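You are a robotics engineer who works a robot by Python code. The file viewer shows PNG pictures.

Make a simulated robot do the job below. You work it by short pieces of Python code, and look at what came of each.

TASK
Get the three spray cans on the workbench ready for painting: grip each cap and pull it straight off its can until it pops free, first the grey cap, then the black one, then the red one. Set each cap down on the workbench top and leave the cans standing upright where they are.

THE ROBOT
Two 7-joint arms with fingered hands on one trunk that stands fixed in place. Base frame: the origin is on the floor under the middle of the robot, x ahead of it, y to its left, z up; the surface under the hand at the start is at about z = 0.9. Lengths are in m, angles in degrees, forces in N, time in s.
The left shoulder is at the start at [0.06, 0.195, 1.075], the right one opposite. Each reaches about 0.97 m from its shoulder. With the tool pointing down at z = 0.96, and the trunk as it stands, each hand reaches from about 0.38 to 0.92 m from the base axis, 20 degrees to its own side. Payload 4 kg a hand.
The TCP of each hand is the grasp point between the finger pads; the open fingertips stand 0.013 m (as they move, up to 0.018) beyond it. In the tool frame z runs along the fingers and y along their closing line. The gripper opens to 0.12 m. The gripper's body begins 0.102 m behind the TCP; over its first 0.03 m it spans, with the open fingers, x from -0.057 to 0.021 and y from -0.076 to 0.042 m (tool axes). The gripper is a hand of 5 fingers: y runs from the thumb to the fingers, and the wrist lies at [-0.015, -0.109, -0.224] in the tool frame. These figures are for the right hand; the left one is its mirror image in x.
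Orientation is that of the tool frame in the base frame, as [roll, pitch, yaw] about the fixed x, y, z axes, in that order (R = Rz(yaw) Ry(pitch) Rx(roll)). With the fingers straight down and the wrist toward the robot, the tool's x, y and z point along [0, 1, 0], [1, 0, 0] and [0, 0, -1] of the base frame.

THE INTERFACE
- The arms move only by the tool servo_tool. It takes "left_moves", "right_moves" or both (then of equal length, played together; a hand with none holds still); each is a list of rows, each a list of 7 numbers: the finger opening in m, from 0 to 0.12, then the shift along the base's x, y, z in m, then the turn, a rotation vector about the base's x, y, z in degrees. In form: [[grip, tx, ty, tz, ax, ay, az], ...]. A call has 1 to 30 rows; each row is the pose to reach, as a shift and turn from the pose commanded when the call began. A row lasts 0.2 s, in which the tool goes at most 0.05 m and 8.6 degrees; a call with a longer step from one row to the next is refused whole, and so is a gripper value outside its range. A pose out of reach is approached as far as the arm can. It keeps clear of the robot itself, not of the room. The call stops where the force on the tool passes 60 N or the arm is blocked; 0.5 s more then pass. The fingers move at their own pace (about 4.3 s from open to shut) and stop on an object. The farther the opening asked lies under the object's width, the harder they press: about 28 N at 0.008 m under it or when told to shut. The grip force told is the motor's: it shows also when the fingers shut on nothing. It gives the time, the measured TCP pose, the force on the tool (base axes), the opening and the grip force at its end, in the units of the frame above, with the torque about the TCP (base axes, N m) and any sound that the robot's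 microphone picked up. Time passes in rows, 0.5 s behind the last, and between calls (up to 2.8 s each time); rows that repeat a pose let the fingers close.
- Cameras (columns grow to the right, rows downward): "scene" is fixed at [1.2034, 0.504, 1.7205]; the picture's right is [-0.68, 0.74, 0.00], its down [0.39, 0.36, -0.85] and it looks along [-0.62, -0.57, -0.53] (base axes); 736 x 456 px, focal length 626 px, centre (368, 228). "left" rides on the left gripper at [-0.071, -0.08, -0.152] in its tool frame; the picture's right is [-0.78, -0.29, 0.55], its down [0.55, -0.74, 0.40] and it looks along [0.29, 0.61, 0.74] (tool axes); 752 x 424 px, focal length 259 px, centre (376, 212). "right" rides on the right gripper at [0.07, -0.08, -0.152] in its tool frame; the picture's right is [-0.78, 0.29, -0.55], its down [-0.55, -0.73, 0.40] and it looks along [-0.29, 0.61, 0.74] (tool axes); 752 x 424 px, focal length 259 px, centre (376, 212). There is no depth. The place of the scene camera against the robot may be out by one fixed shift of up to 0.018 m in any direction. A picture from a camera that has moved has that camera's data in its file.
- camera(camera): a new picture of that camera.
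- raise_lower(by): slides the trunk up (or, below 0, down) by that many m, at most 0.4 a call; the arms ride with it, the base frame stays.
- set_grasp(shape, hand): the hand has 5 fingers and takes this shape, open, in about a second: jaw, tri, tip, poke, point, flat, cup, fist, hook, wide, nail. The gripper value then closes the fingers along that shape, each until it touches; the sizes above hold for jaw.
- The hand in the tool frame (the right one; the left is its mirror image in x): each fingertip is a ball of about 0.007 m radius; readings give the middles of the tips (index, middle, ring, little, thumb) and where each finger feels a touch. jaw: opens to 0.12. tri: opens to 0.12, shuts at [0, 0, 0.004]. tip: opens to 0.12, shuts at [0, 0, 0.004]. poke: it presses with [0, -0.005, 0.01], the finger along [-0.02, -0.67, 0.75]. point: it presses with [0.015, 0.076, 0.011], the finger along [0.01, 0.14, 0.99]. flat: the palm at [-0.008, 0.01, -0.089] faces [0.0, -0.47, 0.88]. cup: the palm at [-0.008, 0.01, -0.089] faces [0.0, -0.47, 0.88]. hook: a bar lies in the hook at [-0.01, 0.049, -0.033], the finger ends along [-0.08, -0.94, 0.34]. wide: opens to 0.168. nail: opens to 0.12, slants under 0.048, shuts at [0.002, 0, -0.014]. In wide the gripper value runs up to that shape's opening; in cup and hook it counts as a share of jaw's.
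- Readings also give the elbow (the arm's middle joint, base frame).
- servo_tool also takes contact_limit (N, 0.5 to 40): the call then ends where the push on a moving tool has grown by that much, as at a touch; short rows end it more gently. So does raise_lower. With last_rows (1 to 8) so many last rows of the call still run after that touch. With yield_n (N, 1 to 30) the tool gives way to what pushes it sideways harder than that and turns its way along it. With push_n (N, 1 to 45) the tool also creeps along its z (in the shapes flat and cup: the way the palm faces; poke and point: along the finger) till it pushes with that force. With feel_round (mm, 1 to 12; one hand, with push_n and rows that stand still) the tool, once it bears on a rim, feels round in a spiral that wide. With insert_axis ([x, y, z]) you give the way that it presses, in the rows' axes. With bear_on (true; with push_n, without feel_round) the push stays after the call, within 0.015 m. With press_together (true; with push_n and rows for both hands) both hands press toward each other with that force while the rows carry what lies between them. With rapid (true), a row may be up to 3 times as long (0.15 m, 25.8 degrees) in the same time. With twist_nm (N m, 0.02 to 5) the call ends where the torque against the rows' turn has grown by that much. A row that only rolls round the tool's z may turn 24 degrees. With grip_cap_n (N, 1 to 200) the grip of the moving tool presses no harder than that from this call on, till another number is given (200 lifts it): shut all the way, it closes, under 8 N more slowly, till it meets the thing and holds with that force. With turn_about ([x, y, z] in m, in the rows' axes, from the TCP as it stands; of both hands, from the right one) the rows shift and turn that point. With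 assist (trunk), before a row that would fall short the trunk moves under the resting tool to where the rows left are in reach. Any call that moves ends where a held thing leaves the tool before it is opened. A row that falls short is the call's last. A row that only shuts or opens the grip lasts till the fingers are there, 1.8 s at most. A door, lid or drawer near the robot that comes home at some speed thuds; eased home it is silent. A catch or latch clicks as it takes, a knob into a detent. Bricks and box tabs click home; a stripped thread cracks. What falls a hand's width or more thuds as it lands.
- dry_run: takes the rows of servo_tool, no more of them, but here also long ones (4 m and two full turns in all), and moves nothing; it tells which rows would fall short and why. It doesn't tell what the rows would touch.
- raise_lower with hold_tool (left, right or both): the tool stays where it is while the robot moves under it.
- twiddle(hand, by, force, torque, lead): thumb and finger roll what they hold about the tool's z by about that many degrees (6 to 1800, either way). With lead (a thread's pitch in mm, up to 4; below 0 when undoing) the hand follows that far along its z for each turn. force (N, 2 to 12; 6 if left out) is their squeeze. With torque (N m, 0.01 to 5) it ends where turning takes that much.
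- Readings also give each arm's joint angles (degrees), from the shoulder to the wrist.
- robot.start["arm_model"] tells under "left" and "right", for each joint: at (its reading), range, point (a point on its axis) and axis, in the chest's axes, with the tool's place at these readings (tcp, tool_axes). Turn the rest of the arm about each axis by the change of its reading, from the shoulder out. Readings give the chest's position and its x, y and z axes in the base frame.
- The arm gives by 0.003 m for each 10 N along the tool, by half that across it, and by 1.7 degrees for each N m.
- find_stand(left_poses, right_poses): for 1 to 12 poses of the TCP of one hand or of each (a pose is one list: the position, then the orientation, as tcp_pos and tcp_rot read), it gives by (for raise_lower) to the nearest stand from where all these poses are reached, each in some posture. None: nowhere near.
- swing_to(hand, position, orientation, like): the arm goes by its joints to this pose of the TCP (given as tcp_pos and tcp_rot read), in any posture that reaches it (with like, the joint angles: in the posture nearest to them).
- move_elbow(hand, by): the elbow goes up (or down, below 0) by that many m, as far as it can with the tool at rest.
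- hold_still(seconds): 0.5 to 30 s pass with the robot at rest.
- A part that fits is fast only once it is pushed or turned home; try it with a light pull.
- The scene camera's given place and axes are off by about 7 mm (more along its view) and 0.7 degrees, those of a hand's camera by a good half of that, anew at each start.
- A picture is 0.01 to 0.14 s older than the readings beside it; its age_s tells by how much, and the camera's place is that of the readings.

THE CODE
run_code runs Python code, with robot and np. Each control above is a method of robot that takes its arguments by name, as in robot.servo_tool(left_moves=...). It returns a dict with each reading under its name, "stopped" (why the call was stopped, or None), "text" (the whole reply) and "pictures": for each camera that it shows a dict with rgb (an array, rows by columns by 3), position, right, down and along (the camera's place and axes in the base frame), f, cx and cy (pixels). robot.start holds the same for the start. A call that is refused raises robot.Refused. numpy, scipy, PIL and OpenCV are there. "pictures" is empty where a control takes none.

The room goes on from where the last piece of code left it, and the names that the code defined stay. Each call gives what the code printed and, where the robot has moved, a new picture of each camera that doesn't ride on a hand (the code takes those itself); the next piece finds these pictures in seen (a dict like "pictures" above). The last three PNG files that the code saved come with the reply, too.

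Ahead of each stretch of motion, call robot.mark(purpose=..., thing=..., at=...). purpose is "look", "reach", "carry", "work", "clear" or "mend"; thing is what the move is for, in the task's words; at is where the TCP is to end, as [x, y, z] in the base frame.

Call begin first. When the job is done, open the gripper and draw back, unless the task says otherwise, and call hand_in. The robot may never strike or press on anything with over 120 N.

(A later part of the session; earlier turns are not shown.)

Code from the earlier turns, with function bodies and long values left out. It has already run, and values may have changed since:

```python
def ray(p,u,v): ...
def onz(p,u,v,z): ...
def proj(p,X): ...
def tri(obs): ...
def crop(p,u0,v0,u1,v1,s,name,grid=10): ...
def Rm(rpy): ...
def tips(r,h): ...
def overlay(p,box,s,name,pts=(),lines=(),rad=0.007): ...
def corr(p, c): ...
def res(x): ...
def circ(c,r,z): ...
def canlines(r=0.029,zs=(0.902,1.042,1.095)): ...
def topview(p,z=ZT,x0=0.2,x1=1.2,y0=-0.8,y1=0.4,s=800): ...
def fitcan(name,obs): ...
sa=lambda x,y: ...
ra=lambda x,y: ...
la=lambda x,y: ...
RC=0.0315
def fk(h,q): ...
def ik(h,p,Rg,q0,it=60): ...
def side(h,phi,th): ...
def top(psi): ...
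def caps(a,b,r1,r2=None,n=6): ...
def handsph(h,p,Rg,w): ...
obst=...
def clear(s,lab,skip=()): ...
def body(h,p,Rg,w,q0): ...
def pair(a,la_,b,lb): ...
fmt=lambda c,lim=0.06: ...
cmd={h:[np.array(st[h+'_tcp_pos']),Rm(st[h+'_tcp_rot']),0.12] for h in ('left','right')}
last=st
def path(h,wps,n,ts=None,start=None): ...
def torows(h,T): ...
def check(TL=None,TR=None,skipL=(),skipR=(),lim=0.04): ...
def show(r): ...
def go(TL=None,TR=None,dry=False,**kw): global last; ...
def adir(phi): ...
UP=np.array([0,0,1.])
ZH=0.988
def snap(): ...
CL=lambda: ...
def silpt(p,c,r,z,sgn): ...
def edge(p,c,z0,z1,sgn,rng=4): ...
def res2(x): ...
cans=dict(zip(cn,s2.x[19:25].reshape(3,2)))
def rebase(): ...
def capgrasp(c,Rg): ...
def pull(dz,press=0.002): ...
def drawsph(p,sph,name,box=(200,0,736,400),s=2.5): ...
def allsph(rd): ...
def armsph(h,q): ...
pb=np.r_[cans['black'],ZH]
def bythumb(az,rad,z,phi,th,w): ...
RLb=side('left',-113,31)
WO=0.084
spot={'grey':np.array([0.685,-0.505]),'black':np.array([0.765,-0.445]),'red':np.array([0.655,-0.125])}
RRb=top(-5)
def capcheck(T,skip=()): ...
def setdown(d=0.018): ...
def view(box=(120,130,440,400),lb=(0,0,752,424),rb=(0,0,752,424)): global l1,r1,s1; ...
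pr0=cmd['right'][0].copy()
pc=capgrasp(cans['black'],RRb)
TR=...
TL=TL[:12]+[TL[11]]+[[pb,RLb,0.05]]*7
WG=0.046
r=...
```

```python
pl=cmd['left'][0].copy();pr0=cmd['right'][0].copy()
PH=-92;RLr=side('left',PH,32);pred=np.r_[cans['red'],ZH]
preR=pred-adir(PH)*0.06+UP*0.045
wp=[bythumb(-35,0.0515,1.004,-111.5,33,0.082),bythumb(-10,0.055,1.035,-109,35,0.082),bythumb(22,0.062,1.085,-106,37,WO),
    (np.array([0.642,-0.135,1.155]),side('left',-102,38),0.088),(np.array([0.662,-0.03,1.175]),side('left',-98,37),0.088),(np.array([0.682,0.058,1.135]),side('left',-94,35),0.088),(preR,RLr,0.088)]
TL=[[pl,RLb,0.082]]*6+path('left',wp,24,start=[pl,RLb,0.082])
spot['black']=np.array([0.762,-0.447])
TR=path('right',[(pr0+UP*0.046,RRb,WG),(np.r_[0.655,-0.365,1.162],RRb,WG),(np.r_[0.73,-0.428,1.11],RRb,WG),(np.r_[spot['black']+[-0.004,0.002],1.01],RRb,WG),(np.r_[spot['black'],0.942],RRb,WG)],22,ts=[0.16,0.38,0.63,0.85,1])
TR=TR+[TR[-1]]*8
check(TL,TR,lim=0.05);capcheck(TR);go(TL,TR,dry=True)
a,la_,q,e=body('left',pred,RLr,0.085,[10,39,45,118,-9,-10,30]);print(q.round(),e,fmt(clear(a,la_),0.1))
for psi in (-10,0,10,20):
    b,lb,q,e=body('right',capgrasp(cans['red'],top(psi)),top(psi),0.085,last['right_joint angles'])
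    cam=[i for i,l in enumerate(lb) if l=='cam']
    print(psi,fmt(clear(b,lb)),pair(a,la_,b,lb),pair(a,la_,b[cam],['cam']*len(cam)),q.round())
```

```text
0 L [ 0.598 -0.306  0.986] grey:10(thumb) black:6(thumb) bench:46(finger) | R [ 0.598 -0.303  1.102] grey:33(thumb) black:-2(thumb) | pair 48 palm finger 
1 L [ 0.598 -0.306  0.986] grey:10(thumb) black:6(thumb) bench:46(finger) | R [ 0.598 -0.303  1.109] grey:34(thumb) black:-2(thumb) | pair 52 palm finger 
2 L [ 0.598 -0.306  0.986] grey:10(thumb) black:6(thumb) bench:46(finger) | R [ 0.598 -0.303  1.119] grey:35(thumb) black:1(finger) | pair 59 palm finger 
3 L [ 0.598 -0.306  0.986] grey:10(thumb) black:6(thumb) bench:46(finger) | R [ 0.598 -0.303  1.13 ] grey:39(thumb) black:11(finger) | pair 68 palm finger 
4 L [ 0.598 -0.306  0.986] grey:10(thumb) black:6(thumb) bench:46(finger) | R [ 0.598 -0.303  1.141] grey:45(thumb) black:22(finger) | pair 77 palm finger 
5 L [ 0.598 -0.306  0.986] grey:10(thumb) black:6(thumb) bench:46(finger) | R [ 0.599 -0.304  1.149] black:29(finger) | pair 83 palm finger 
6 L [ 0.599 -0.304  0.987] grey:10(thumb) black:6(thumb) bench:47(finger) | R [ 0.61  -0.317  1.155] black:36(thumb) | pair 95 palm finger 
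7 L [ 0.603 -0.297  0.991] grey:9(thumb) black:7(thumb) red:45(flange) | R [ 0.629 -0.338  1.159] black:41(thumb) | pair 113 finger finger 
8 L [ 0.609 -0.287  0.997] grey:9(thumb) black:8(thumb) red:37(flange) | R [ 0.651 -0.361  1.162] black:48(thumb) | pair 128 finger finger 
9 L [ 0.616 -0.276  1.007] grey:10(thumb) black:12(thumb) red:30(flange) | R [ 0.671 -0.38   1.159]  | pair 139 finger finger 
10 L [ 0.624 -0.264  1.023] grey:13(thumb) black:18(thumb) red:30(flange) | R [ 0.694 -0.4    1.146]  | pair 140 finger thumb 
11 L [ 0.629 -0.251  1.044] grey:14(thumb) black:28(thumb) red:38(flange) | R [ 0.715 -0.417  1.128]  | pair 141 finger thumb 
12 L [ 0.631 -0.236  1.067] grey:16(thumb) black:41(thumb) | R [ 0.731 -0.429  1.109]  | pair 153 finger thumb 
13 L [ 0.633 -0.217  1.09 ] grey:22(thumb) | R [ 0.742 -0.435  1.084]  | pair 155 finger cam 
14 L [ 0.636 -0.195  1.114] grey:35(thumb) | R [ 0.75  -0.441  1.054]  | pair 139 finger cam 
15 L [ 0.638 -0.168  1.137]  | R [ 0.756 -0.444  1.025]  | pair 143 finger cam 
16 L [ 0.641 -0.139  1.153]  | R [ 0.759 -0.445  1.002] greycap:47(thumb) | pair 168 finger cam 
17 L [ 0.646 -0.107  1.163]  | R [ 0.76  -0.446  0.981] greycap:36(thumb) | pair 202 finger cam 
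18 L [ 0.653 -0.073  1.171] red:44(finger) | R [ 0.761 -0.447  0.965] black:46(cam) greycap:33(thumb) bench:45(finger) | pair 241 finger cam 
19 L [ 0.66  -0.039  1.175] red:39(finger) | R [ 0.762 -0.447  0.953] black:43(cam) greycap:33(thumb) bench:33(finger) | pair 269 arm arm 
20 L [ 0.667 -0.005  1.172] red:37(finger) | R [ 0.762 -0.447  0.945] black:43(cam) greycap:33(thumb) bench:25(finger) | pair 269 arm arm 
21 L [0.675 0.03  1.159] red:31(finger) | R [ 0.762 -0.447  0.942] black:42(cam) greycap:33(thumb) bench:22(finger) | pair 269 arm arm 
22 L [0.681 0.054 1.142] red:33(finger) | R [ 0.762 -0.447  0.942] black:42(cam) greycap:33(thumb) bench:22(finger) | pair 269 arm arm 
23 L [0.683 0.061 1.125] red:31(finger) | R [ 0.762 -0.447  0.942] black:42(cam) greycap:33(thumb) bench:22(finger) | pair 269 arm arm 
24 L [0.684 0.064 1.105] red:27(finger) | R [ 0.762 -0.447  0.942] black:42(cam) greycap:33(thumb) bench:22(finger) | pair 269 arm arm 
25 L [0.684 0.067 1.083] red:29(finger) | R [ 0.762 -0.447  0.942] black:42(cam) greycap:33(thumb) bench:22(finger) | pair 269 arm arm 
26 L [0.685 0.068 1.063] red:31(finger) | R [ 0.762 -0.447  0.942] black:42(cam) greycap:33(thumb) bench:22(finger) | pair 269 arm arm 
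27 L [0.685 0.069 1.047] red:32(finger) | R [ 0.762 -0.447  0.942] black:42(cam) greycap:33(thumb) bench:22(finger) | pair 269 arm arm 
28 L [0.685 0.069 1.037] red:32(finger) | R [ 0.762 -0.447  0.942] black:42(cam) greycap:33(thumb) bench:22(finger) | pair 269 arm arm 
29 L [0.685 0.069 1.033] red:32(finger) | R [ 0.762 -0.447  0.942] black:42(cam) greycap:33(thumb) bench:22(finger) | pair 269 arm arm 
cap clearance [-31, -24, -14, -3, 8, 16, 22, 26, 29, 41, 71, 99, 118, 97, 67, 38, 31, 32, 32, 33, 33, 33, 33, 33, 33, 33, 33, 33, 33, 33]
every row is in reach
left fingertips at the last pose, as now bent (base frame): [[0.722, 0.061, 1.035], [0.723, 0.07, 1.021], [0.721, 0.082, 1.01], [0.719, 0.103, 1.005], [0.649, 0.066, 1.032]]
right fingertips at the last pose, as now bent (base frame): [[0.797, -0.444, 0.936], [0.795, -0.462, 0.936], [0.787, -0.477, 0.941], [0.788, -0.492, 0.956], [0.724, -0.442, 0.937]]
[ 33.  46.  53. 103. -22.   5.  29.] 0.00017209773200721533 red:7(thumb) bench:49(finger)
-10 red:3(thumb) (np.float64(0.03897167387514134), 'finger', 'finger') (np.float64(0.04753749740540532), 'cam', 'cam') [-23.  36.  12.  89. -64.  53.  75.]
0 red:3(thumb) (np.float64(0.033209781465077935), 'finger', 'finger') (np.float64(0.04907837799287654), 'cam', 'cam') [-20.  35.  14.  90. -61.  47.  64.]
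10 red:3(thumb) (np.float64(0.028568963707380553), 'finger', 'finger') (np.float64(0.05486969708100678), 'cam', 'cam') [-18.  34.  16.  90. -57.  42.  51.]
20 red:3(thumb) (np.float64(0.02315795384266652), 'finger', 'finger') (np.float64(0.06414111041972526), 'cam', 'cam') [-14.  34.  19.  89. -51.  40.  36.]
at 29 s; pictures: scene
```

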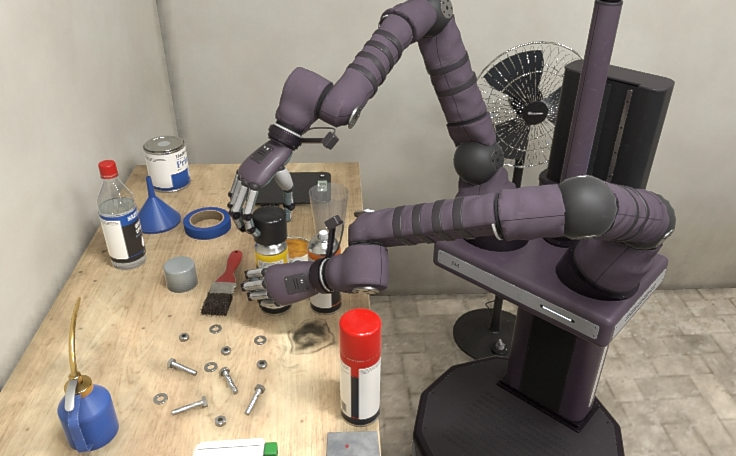

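```python
TR=path('right',[(pr0+UP*0.046,RRb,WG),(np.r_[0.655,-0.365,1.162],RRb,WG),(np.r_[0.73,-0.428,1.11],RRb,WG),(np.r_[spot['black']+[-0.004,0.002],1.01],RRb,WG),(np.r_[spot['black'],0.940],RRb,WG)],30,ts=[0.11,0.33,0.60,0.84,1])
mins=[]
ql,qr=last['left_joint angles'],last['right_joint angles']
for A,B in zip(TL,TR):
    a,la_,ql,_=body('left',*A,ql);b,lb,qr,_=body('right',B[0],B[1],0.06,qr);mins.append(pair(a,la_,b,lb)[0])
print(np.round(mins,3));capcheck(TR)
assert min(mins)>0.04
robot.mark(purpose='carry',thing='black cap',at=[0.762,-0.447,0.932])
r=go(TL,TR)
if not r['stopped']: r=setdown()
view((100,150,420,440))
```

```text
[0.048 0.051 0.057 0.064 0.073 0.08  0.085 0.093 0.104 0.113 0.12  0.125 0.134 0.147 0.173 0.179 0.188 0.209 0.239 0.269 0.269 0.269 0.269 0.269
 0.269 0.269 0.269 0.269 0.269 0.269]
cap clearance [-31, -26, -18, -8, 4, 12, 17, 21, 24, 27, 29, 28, 48, 68, 88, 105, 117, 108, 89, 68, 48, 31, 31, 32, 32, 32, 33, 33, 33, 33]
clock: 37.0
left_tcp_pos: [0.686, 0.0692, 1.0334]
left_tcp_rot: [-179.7, 57.7, 88.2]
left_contact_force: [0.5, -0.5, 0.4]
left_ft_torque: [0.02, 0.01, 0.0]
left_grip_width: 0.0866
left_gripper_force: 0.1
left_shape: jaw
left_fingertips: [[-0.0062, 0.0493, 0.0053], [0.0114, 0.0509, 0.0035], [0.0287, 0.0511, -0.0003], [0.0422, 0.0542, -0.0157], [-0.0011, -0.0522, 0.0041]]
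left_joint angles: [35.3, 38.6, 50.6, 94.2, 10.2, 19.0, 0.3]
left_elbow: [0.2723, 0.389, 1.2822]
right_tcp_pos: [0.7615, -0.4463, 0.9387]
right_tcp_rot: [-180.0, 0.1, 85.1]
right_contact_force: [0.3, -0.3, 0.1]
right_ft_torque: [-0.05, -0.01, -0.01]
right_grip_width: 0.0528
right_gripper_force: 25.0
right_shape: jaw
right_fingertips: [[0.0052, 0.0356, 0.0052], [-0.011, 0.0359, 0.0058], [-0.0274, 0.0289, -0.0005], [-0.0422, 0.0313, -0.0146], [0.0, -0.0369, 0.0044]]
right_touch: [[0.0054, 0.0321, 0.0051], [-0.0104, 0.0319, 0.0051], [-0.0246, 0.0246, 0.0], -, [-0.0012, -0.0317, 0.0036]]
right_joint angles: [17.0, 42.6, 4.8, 67.3, -25.4, 30.1, 0.9]
right_elbow: [0.3132, -0.3446, 1.269]
left joints allow a turn about the tool's z of: [120.0, -130.0]
right joints allow a turn about the tool's z of: [90.0, -40.0]
trunk travel left (down, up): [-0.497, 0.093]
chest position: [0.0033, -0.0001, 1.0743]
chest axes: [[1.0, 0.0, -0.0027], [0.0, 1.0, 0.0003], [0.0027, -0.0003, 1.0]]
clock: 38.6
left_tcp_pos: [0.6862, 0.0692, 1.0333]
left_tcp_rot: [-179.5, 57.6, 88.5]
left_contact_force: [0.3, 0.1, -0.1]
left_ft_torque: [-0.01, 0.0, -0.04]
left_grip_width: 0.0866
left_gripper_force: 0.0
left_shape: jaw
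left_fingertips: [[-0.0062, 0.0493, 0.0053], [0.0114, 0.0509, 0.0035], [0.0287, 0.0511, -0.0003], [0.0422, 0.0542, -0.0157], [-0.0011, -0.0522, 0.0041]]
left_joint angles: [35.3, 38.7, 50.5, 94.1, 10.1, 19.0, 0.3]
left_elbow: [0.2723, 0.389, 1.2822]
right_tcp_pos: [0.761, -0.4476, 0.9316]
right_tcp_rot: [-180.0, 0.0, 85.1]
right_contact_force: [-0.2, 1.0, 1.3]
right_ft_torque: [0.05, 0.0, 0.02]
right_grip_width: 0.0531
right_gripper_force: 24.0
right_shape: jaw
right_fingertips: [[0.0069, 0.0351, 0.0051], [-0.011, 0.0359, 0.0058], [-0.0274, 0.0289, -0.0005], [-0.0422, 0.0313, -0.0146], [0.0, -0.0369, 0.0044]]
right_touch: [[0.006, 0.0311, 0.0046], [-0.0101, 0.0321, 0.0059], [-0.025, 0.0252, 0.0005], -, [-0.0008, -0.0325, 0.0036]]
right_joint angles: [17.2, 43.3, 4.7, 67.3, -25.3, 29.4, 0.7]
right_elbow: [0.318, -0.3461, 1.2645]
right joints allow a turn about the tool's z of: [90.0, -40.0]
trunk travel left (down, up): [-0.498, 0.092]
chest position: [0.0032, -0.0, 1.0743]
chest axes: [[1.0, 0.0, -0.0026], [0.0, 1.0, 0.0002], [0.0026, -0.0002, 1.0]]
stopped in row 6 (right hand): the force on the tool changed by as much as was asked; the commanded pose now lies on the row's line, as far along as the tool got
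at 39 s; pictures: scene, a.png, b.png, c.png
```

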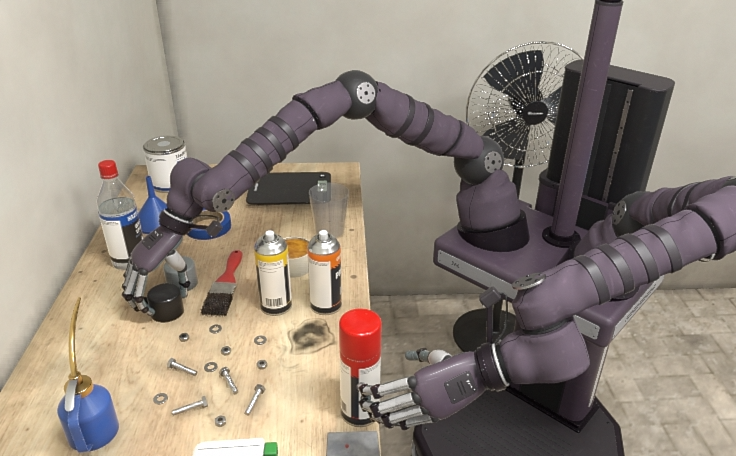

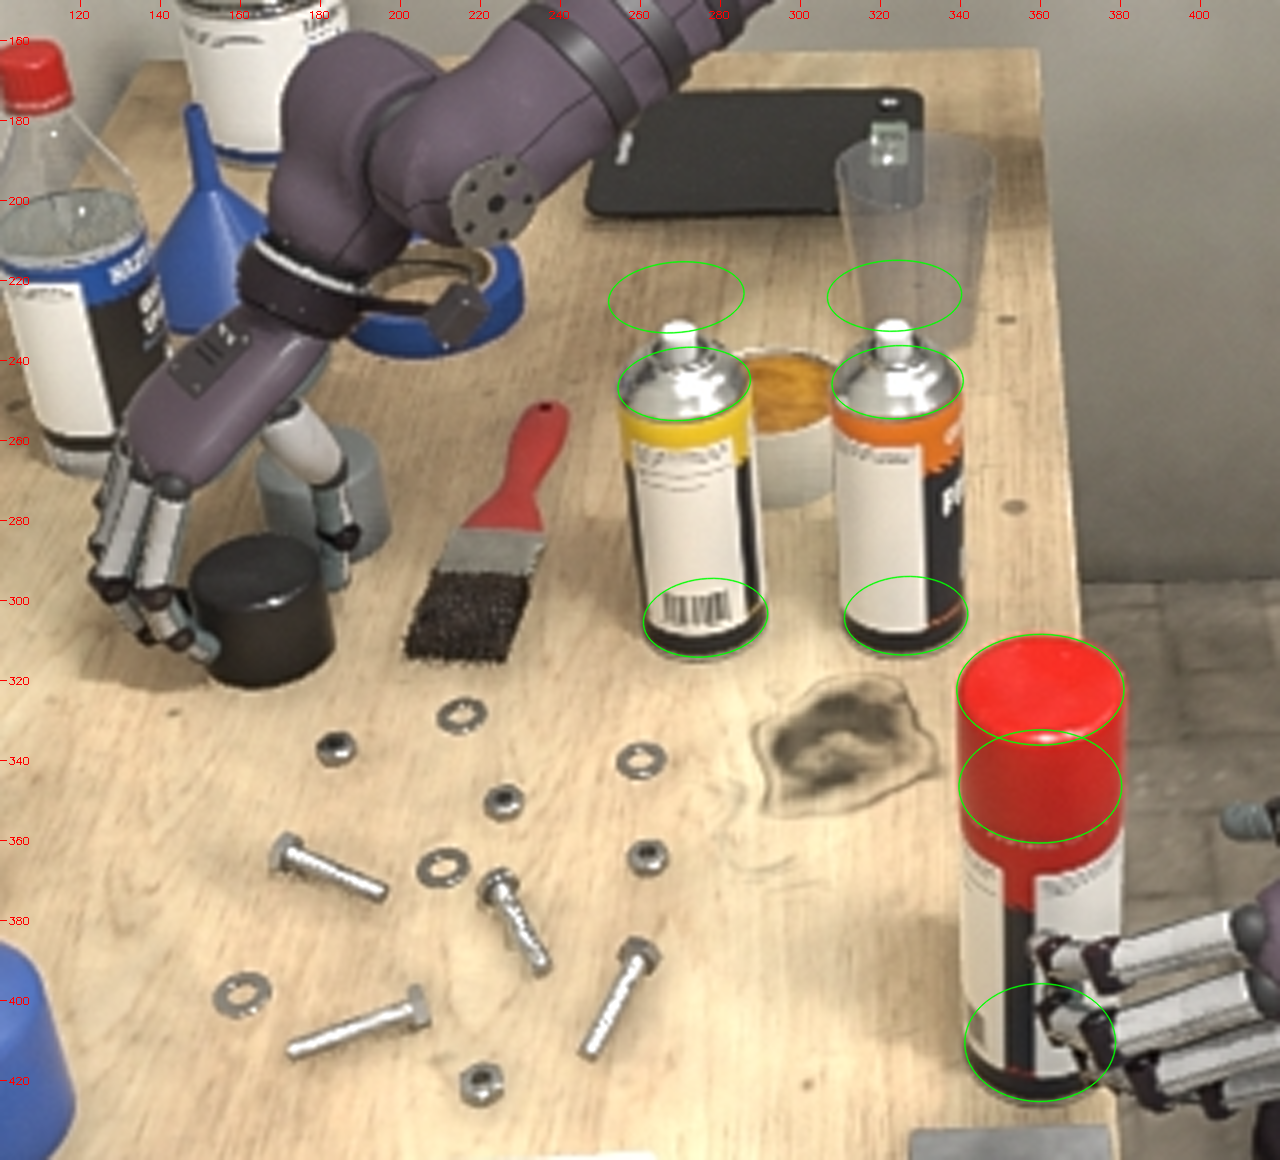

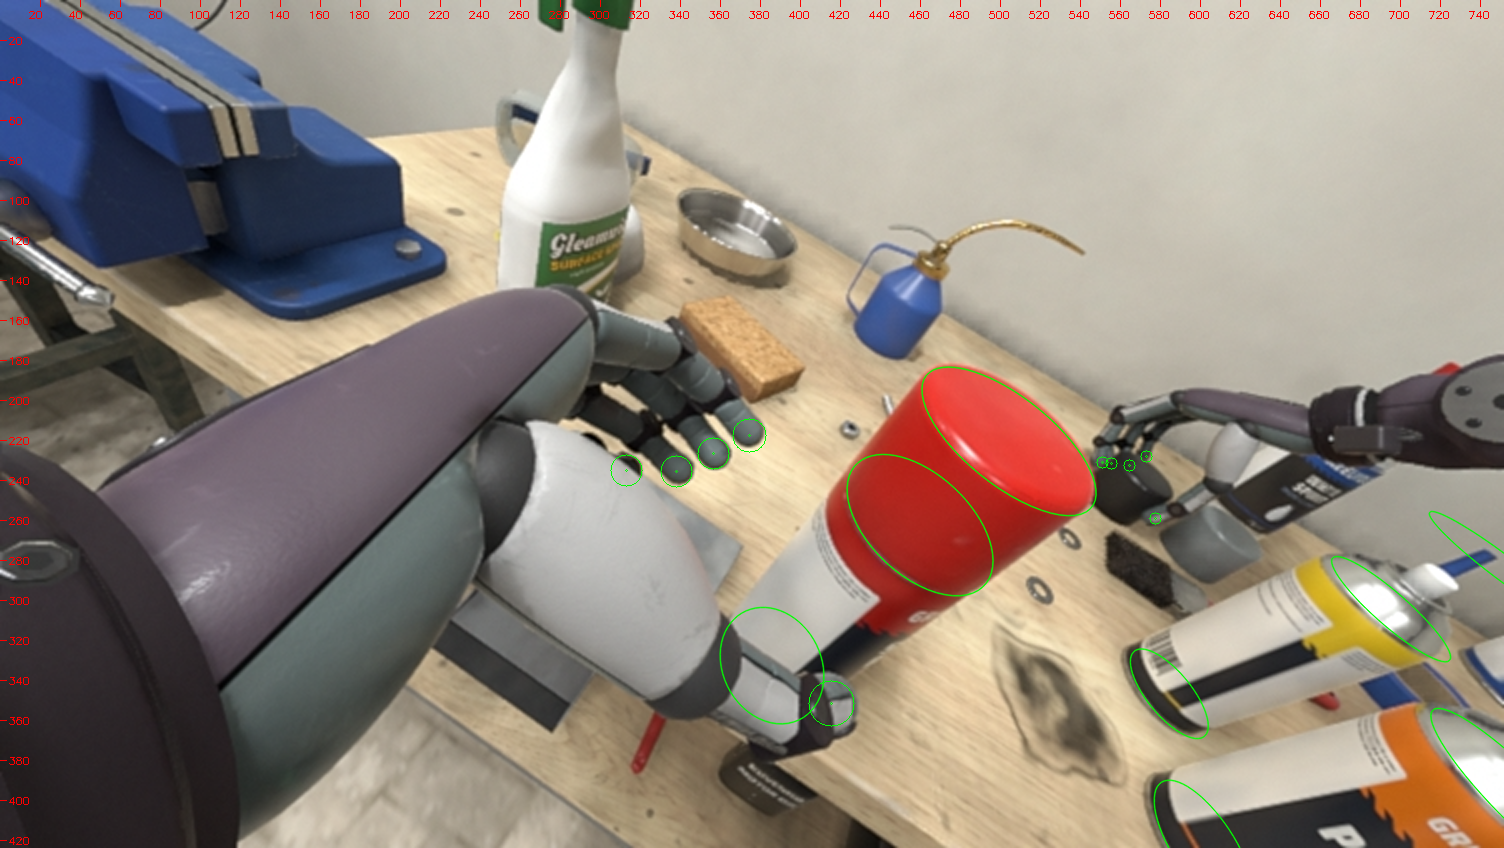

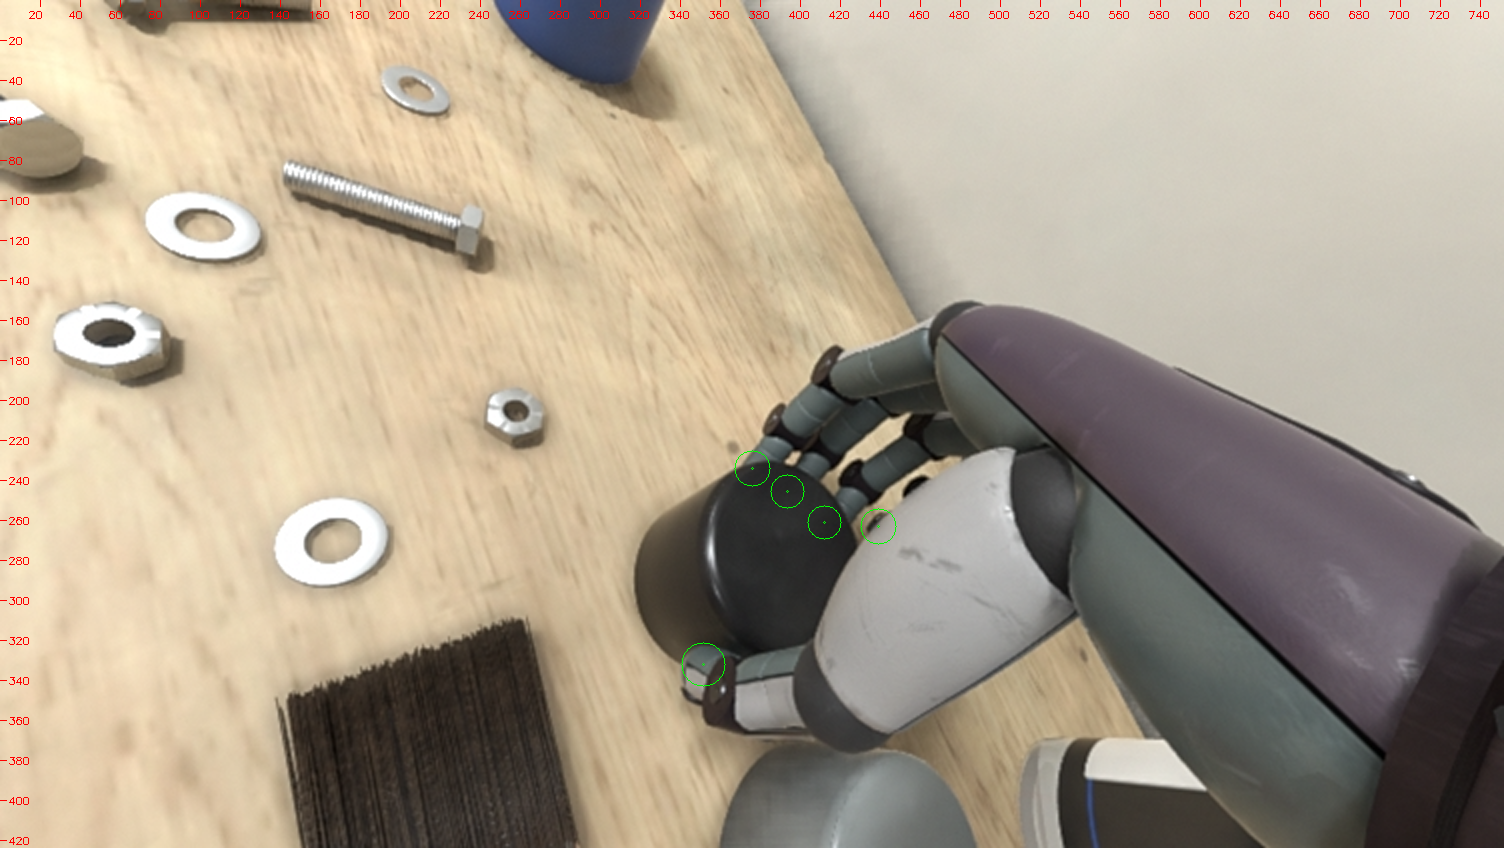

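```python
cmd['right'][1]=RRb
pr0=cmd['right'][0].copy()
obst['blackcap']=(pr0[0],pr0[1]-0.002,RC,0.956)
cans['red']=np.array([0.6824,0.0088])
RRr=top(8);pc=capgrasp(cans['red'],RRr)
pred=np.r_[cans['red']-[0.0008,0],ZH]
TR=path('right',[(pr0+UP*0.05,RRb,0.088),(np.r_[0.748,-0.33,1.10],top(-2),0.088),(np.r_[0.715,-0.15,1.16],top(4),0.088),(np.r_[0.688,-0.03,1.158],top(7),0.088),(pc+UP*0.052,RRr,0.088),(pc,RRr,0.088)],24,ts=[0.10,0.34,0.58,0.76,0.87,1],start=[pr0,RRb,0.084])
TL=path('left',[(pred,RLr,0.086)],9);TL=TL+[TL[-1]]+[[pred,RLr,WG]]*14
check(TL,TR,lim=0.06);go(TL,TR,dry=True)
```

```text
0 L [0.685 0.067 1.031] red:30(finger) | R [ 0.761 -0.448  0.934] black:42(cam) greycap:28(thumb) blackcap:4(thumb) bench:16(finger) | pair 269 arm arm 
1 L [0.685 0.061 1.027] red:27(finger) | R [ 0.761 -0.448  0.941] black:42(cam) greycap:28(thumb) blackcap:5(thumb) bench:23(finger) | pair 269 arm arm 
2 L [0.684 0.053 1.021] red:21(finger) | R [ 0.761 -0.448  0.953] black:43(cam) greycap:27(thumb) blackcap:9(thumb) bench:35(finger) | pair 269 arm arm 
3 L [0.684 0.044 1.014] red:16(finger) | R [ 0.761 -0.448  0.969] black:48(cam) greycap:28(thumb) blackcap:12(finger) bench:50(finger) | pair 269 arm arm 
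4 L [0.683 0.034 1.007] red:12(finger) | R [ 0.761 -0.447  0.988] black:56(cam) greycap:36(thumb) blackcap:23(finger) | pair 269 arm arm 
5 L [0.682 0.024 1.   ] red:10(finger) | R [ 0.76  -0.437  1.011] greycap:58(thumb) blackcap:42(finger) | pair 269 arm arm 
6 L [0.682 0.016 0.994] red:10(finger) bench:54(finger) | R [ 0.758 -0.415  1.038]  | pair 269 arm arm 
7 L [0.682 0.011 0.99 ] red:9(thumb) bench:50(finger) | R [ 0.754 -0.382  1.066]  | pair 269 arm arm 
8 L [0.682 0.009 0.988] red:8(thumb) bench:49(finger) | R [ 0.75  -0.345  1.091]  | pair 269 arm arm 
9 L [0.682 0.009 0.988] red:8(thumb) bench:49(finger) | R [ 0.745 -0.307  1.112] black:55(thumb) | pair 269 arm arm 
10 L [0.682 0.009 0.988] red:-4(finger) bench:48(finger) | R [ 0.737 -0.261  1.133]  | pair 269 arm arm 
11 L [0.682 0.009 0.988] red:-4(finger) bench:48(finger) | R [ 0.727 -0.211  1.15 ]  | pair 243 finger finger 
12 L [0.682 0.009 0.988] red:-4(finger) bench:48(finger) | R [ 0.718 -0.163  1.159]  | pair 211 finger finger 
13 L [0.682 0.009 0.988] red:-4(finger) bench:48(finger) | R [ 0.708 -0.118  1.16 ]  | pair 179 finger finger 
14 L [0.682 0.009 0.988] red:-4(finger) bench:48(finger) | R [ 0.698 -0.075  1.159]  | pair 149 finger finger 
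15 L [0.682 0.009 0.988] red:-4(finger) bench:48(finger) | R [ 0.69  -0.04   1.158] red:52(finger) | pair 125 cam thumb 
16 L [0.682 0.009 0.988] red:-4(finger) bench:48(finger) | R [ 0.685 -0.013  1.153] red:40(finger) | pair 97 cam thumb 
17 L [0.682 0.009 0.988] red:-4(finger) bench:48(finger) | R [0.682 0.008 1.139] red:26(finger) | pair 75 cam thumb 
18 L [0.682 0.009 0.988] red:-4(finger) bench:48(finger) | R [0.682 0.012 1.124] red:16(finger) | pair 66 palm finger 
19 L [0.682 0.009 0.988] red:-4(finger) bench:48(finger) | R [0.682 0.012 1.11 ] red:12(finger) | pair 56 finger finger 
20 L [0.682 0.009 0.988] red:-4(finger) bench:48(finger) | R [0.682 0.012 1.098] red:9(thumb) | pair 45 finger finger 
21 L [0.682 0.009 0.988] red:-4(finger) bench:48(finger) | R [0.682 0.012 1.087] red:7(thumb) | pair 37 finger finger 
22 L [0.682 0.009 0.988] red:-4(finger) bench:48(finger) | R [0.682 0.012 1.08 ] red:5(thumb) | pair 32 finger finger 
23 L [0.682 0.009 0.988] red:-4(finger) bench:48(finger) | R [0.682 0.012 1.078] red:5(thumb) | pair 30 finger finger 
every row is in reach
left fingertips at the last pose, as now bent (base frame): [[0.733, 0.001, 0.99], [0.734, 0.01, 0.977], [0.734, 0.023, 0.964], [0.738, 0.043, 0.961], [0.631, 0.008, 0.986]]
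right fingertips at the last pose, as now bent (base frame): [[0.715, 0.025, 1.073], [0.719, 0.007, 1.073], [0.714, -0.011, 1.078], [0.718, -0.025, 1.093], [0.645, 0.008, 1.074]]
at 39 s; pictures: scene
```

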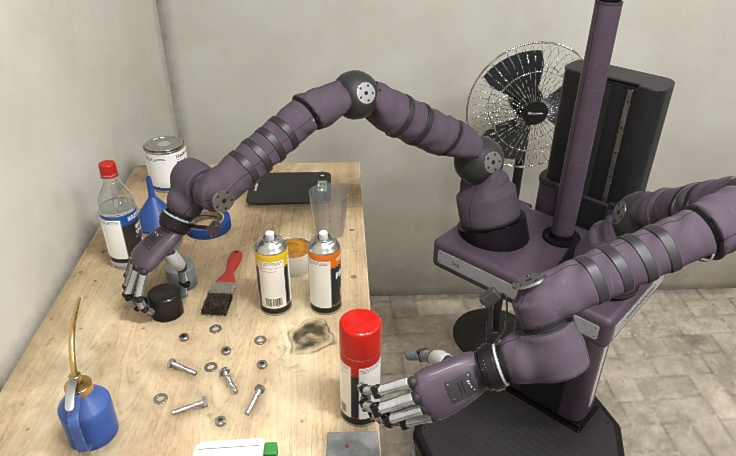

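```python
robot.mark(purpose='clear',thing='black cap',at=[float(v) for v in pr0])
r=go(None,[[pr0,RRb,0.084]])
TR=path('right',[(pr0+UP*0.05,RRb,0.088),(np.r_[0.748,-0.33,1.10],top(-2),0.088),(np.r_[0.715,-0.15,1.16],top(4),0.088),(np.r_[0.688,-0.03,1.158],top(7),0.088),(pc+UP*0.052,RRr,0.088),(pc,RRr,0.088)],27,ts=[0.09,0.335,0.585,0.765,0.875,1])
TL=path('left',[(pred,RLr,0.086)],12);TL=TL+[TL[-1]]+[[pred,RLr,WG]]*14
print(np.linalg.norm(np.diff([t[0] for t in TR],axis=0),axis=1).max())
if not r['stopped'] and r['right_grip_width']>0.078:
    robot.mark(purpose='reach',thing='red cap and its can',at=[float(v) for v in pc])
    r=go(TL,TR)
view((130,200,450,456),(250,0,752,424),(130,100,560,424))
```

```text
clock: 40.0
left_tcp_pos: [0.6861, 0.0691, 1.0334]
left_tcp_rot: [-179.5, 57.6, 88.5]
left_contact_force: [0.0, -0.1, 0.2]
left_mean force: [-0.07, -0.26, -0.08]
left_ft_torque: [0.01, -0.06, 0.02]
left_grip_width: 0.0866
left_gripper_force: 0.1
left_shape: jaw
left_fingertips: [[-0.0062, 0.0493, 0.0053], [0.0114, 0.0509, 0.0035], [0.0287, 0.0511, -0.0003], [0.0422, 0.0542, -0.0157], [-0.0011, -0.0522, 0.0041]]
left_joint angles: [35.3, 38.6, 50.5, 94.2, 10.2, 19.0, 0.3]
left_elbow: [0.2723, 0.389, 1.2822]
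right_tcp_pos: [0.7601, -0.4468, 0.9304]
right_tcp_rot: [-180.0, 0.1, 85.1]
right_contact_force: [-0.9, -0.2, -0.4]
right_mean force: [0.2, -0.18, 0.52]
right_ft_torque: [-0.01, 0.0, 0.02]
right_grip_width: 0.0836
right_gripper_force: 0.1
right_shape: jaw
right_fingertips: [[0.0061, 0.0493, 0.0046], [-0.0112, 0.0497, 0.0055], [-0.0276, 0.0495, 0.0003], [-0.0431, 0.0516, -0.0152], [-0.0003, -0.0498, 0.0029]]
right_joint angles: [17.1, 43.0, 4.5, 67.8, -25.3, 29.1, 0.9]
right_elbow: [0.3195, -0.3462, 1.2692]
right joints allow a turn about the tool's z of: [90.0, -40.0]
trunk travel left (down, up): [-0.498, 0.092]
chest position: [0.0033, -0.0001, 1.0743]
chest axes: [[1.0, 0.0, -0.0027], [0.0, 1.0, 0.0003], [0.0027, -0.0003, 1.0]]
0.045288806531973605
clock: 46.2
left_tcp_pos: [0.683, 0.0103, 0.9874]
left_tcp_rot: [-179.5, 57.6, 88.5]
left_contact_force: [-1.0, -1.2, -0.8]
left_ft_torque: [0.03, 0.0, -0.01]
left_grip_width: 0.056
left_gripper_force: 28.0
left_shape: jaw
left_fingertips: [[-0.0065, 0.0364, 0.0035], [0.0107, 0.0364, 0.004], [0.027, 0.034, 0.0], [0.0416, 0.033, -0.0154], [-0.0011, -0.0371, 0.0045]]
left_touch: [[-0.0044, 0.0323, 0.0045], [0.0108, 0.0332, 0.0044], [0.0261, 0.0296, 0.0008], -, [0.0003, -0.032, 0.0041]]
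left_joint angles: [28.7, 43.6, 47.0, 97.1, 9.8, 9.4, -0.1]
left_elbow: [0.3041, 0.3713, 1.266]
right_tcp_pos: [0.6811, 0.0129, 1.0774]
right_tcp_rot: [180.0, 0.2, 98.1]
right_contact_force: [0.4, -0.5, 0.3]
right_ft_torque: [0.0, -0.01, -0.01]
right_grip_width: 0.0862
right_gripper_force: 0.1
right_shape: jaw
right_fingertips: [[0.0058, 0.0503, 0.0049], [-0.0112, 0.051, 0.0035], [-0.0284, 0.0515, 0.0004], [-0.0427, 0.0543, -0.0139], [-0.0009, -0.052, 0.0029]]
right_joint angles: [-30.6, 33.0, -1.0, 90.3, -47.4, 38.5, 48.4]
right_elbow: [0.2518, -0.184, 1.3733]
left joints allow a turn about the tool's z of: [130.0, -40.0]
right joints allow a turn about the tool's z of: [90.0, -100.0]
trunk travel left (down, up): [-0.498, 0.092]
chest position: [0.0026, 0.0009, 1.0753]
chest axes: [[1.0, 0.0, -0.0024], [0.0, 1.0, -0.0005], [0.0024, 0.0005, 1.0]]
at 46 s; pictures: scene, a.png, b.png, c.png
```

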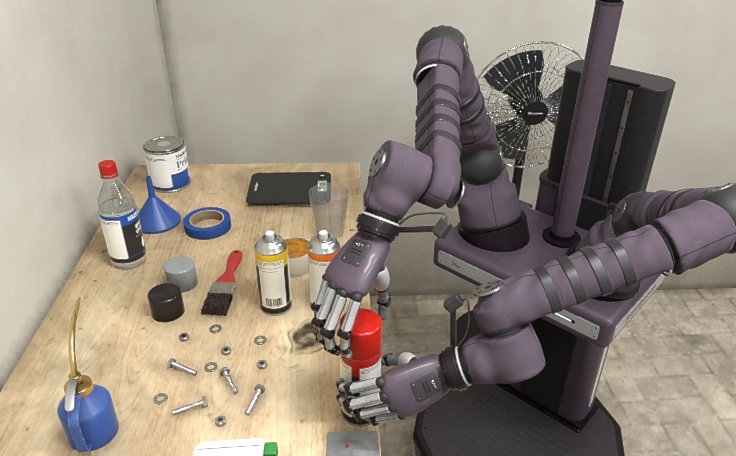

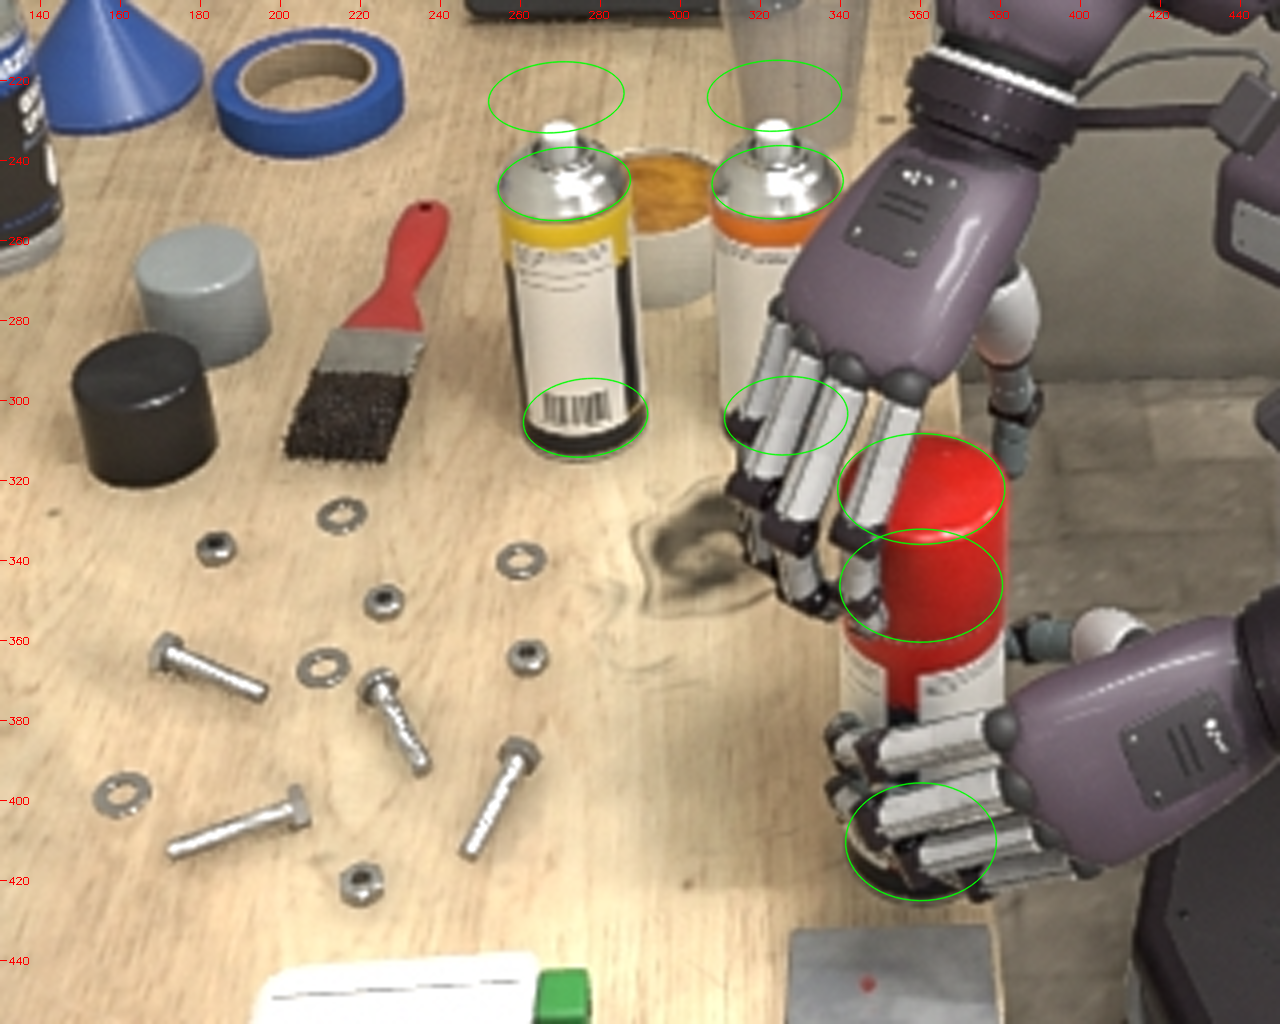

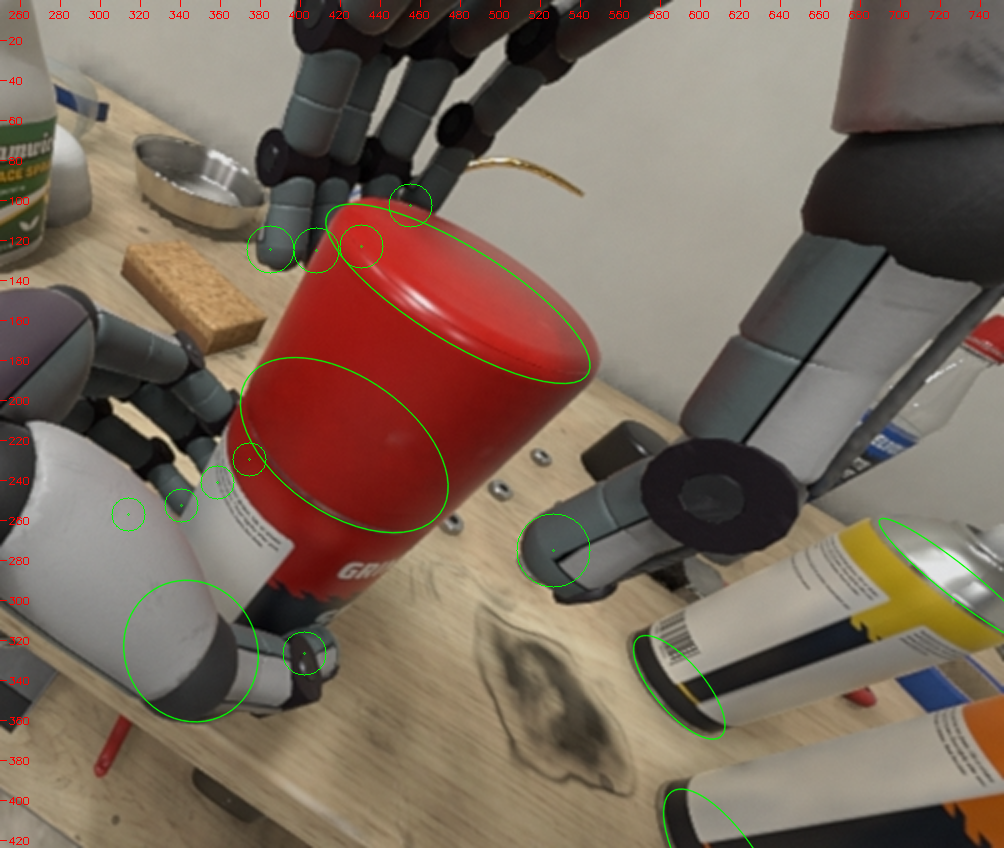

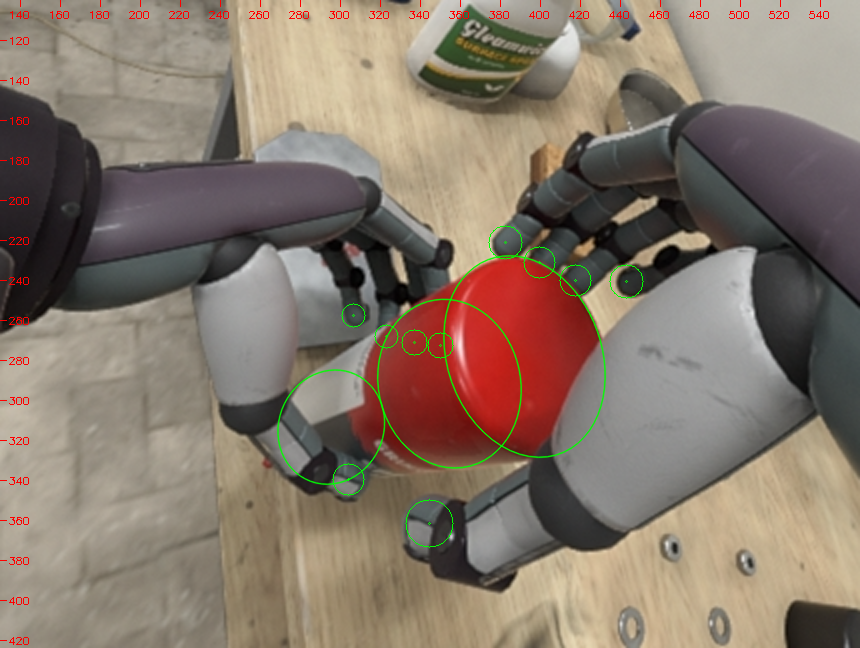

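```python
r=go(None,[[pc,RRr,WG]])
if not r['stopped'] and r['right_gripper_force']>15 and np.linalg.norm(r['right_contact_force'])<8:
    robot.mark(purpose='work',thing='red cap',at=[float(v) for v in pc+UP*0.022])
    r=pull([0.002,0.005,0.008,0.011,0.014,0.018,0.022])
view((130,200,450,456),(250,0,752,424),(130,100,560,424))
```

```text
clock: 47.7
left_tcp_pos: [0.6831, 0.0106, 0.9874]
left_tcp_rot: [-179.3, 57.6, 88.7]
left_contact_force: [-0.2, -2.3, 1.1]
left_mean force: [-0.81, -1.25, 0.17]
left_ft_torque: [0.04, 0.07, 0.1]
left_grip_width: 0.0555
left_gripper_force: 28.7
left_shape: jaw
left_fingertips: [[-0.0066, 0.0351, 0.005], [0.0107, 0.0364, 0.004], [0.0279, 0.0336, 0.0005], [0.0416, 0.033, -0.0154], [-0.0001, -0.0364, 0.0032]]
left_touch: [[-0.0061, 0.0327, 0.0032], [0.0118, 0.0328, 0.0056], [0.0267, 0.0295, 0.0024], -, [0.0001, -0.0318, 0.0031]]
left_joint angles: [28.6, 43.5, 46.9, 97.0, 9.9, 9.4, 0.0]
left_elbow: [0.3041, 0.3713, 1.266]
right_tcp_pos: [0.6811, 0.0126, 1.0772]
right_tcp_rot: [-179.9, 0.2, 98.1]
right_contact_force: [0.3, 2.0, 1.0]
right_mean force: [-0.04, 0.54, 0.61]
right_ft_torque: [0.0, 0.07, -0.05]
right_grip_width: 0.0568
right_gripper_force: 28.4
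right_shape: jaw
right_fingertips: [[0.0051, 0.0372, 0.0053], [-0.012, 0.0378, 0.0046], [-0.0279, 0.0304, 0.0003], [-0.043, 0.0348, -0.0143], [0.001, -0.0347, 0.0038]]
right_touch: [[0.005, 0.033, 0.0048], [-0.0106, 0.0325, 0.0051], [-0.0244, 0.0269, -0.0005], -, [-0.0007, -0.0311, 0.0047]]
right_joint angles: [-30.6, 33.0, -1.0, 90.2, -47.3, 38.6, 48.4]
right_elbow: [0.2518, -0.184, 1.3733]
right joints allow a turn about the tool's z of: [90.0, -100.0]
trunk travel left (down, up): [-0.498, 0.092]
chest position: [0.0025, 0.001, 1.0753]
chest axes: [[1.0, 0.0001, -0.0024], [-0.0001, 1.0, -0.0006], [0.0024, 0.0006, 1.0]]
clock: 49.6
left_tcp_pos: [0.6833, 0.0108, 0.987]
left_tcp_rot: [-179.5, 57.6, 88.5]
left_contact_force: [1.0, 0.6, 3.5]
left_ft_torque: [0.01, 0.07, 0.01]
left_grip_width: 0.0557
left_gripper_force: 28.0
left_shape: jaw
left_fingertips: [[-0.0068, 0.0378, 0.0049], [0.0113, 0.0369, 0.0052], [0.0279, 0.0336, 0.0005], [0.0416, 0.033, -0.0154], [-0.0001, -0.0364, 0.0032]]
left_touch: [[-0.0063, 0.033, 0.0041], [0.0101, 0.0326, 0.005], [0.0272, 0.0306, 0.0016], -, [0.0003, -0.032, 0.0052]]
left_joint angles: [28.7, 43.7, 46.9, 97.0, 9.8, 9.4, -0.1]
left_elbow: [0.3028, 0.3709, 1.262]
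right_tcp_pos: [0.6817, 0.0115, 1.0985]
right_tcp_rot: [180.0, 0.2, 98.1]
right_contact_force: [0.6, -0.7, -0.1]
right_ft_torque: [0.05, 0.0, -0.03]
right_grip_width: 0.0543
right_gripper_force: 28.4
right_shape: jaw
right_fingertips: [[0.0051, 0.0372, 0.0053], [-0.011, 0.0387, 0.006], [-0.0279, 0.0304, 0.0003], [-0.043, 0.0348, -0.0143], [0.0003, -0.0351, 0.0042]]
right_touch: [[0.0057, 0.0337, 0.0053], [-0.0098, 0.0336, 0.0046], [-0.025, 0.0268, -0.001], -, [-0.0002, -0.0309, 0.0036]]
right_joint angles: [-30.4, 32.4, 0.4, 87.5, -45.7, 41.7, 46.1]
right_elbow: [0.2477, -0.1861, 1.3723]
left joints allow a turn about the tool's z of: [130.0, -60.0]
right joints allow a turn about the tool's z of: [90.0, -90.0]
trunk travel left (down, up): [-0.498, 0.092]
chest position: [0.0024, 0.001, 1.0753]
chest axes: [[1.0, 0.0, -0.0022], [0.0, 1.0, -0.0006], [0.0022, 0.0006, 1.0]]
heard: pop
at 50 s; pictures: scene, a.png, b.png, c.png
```

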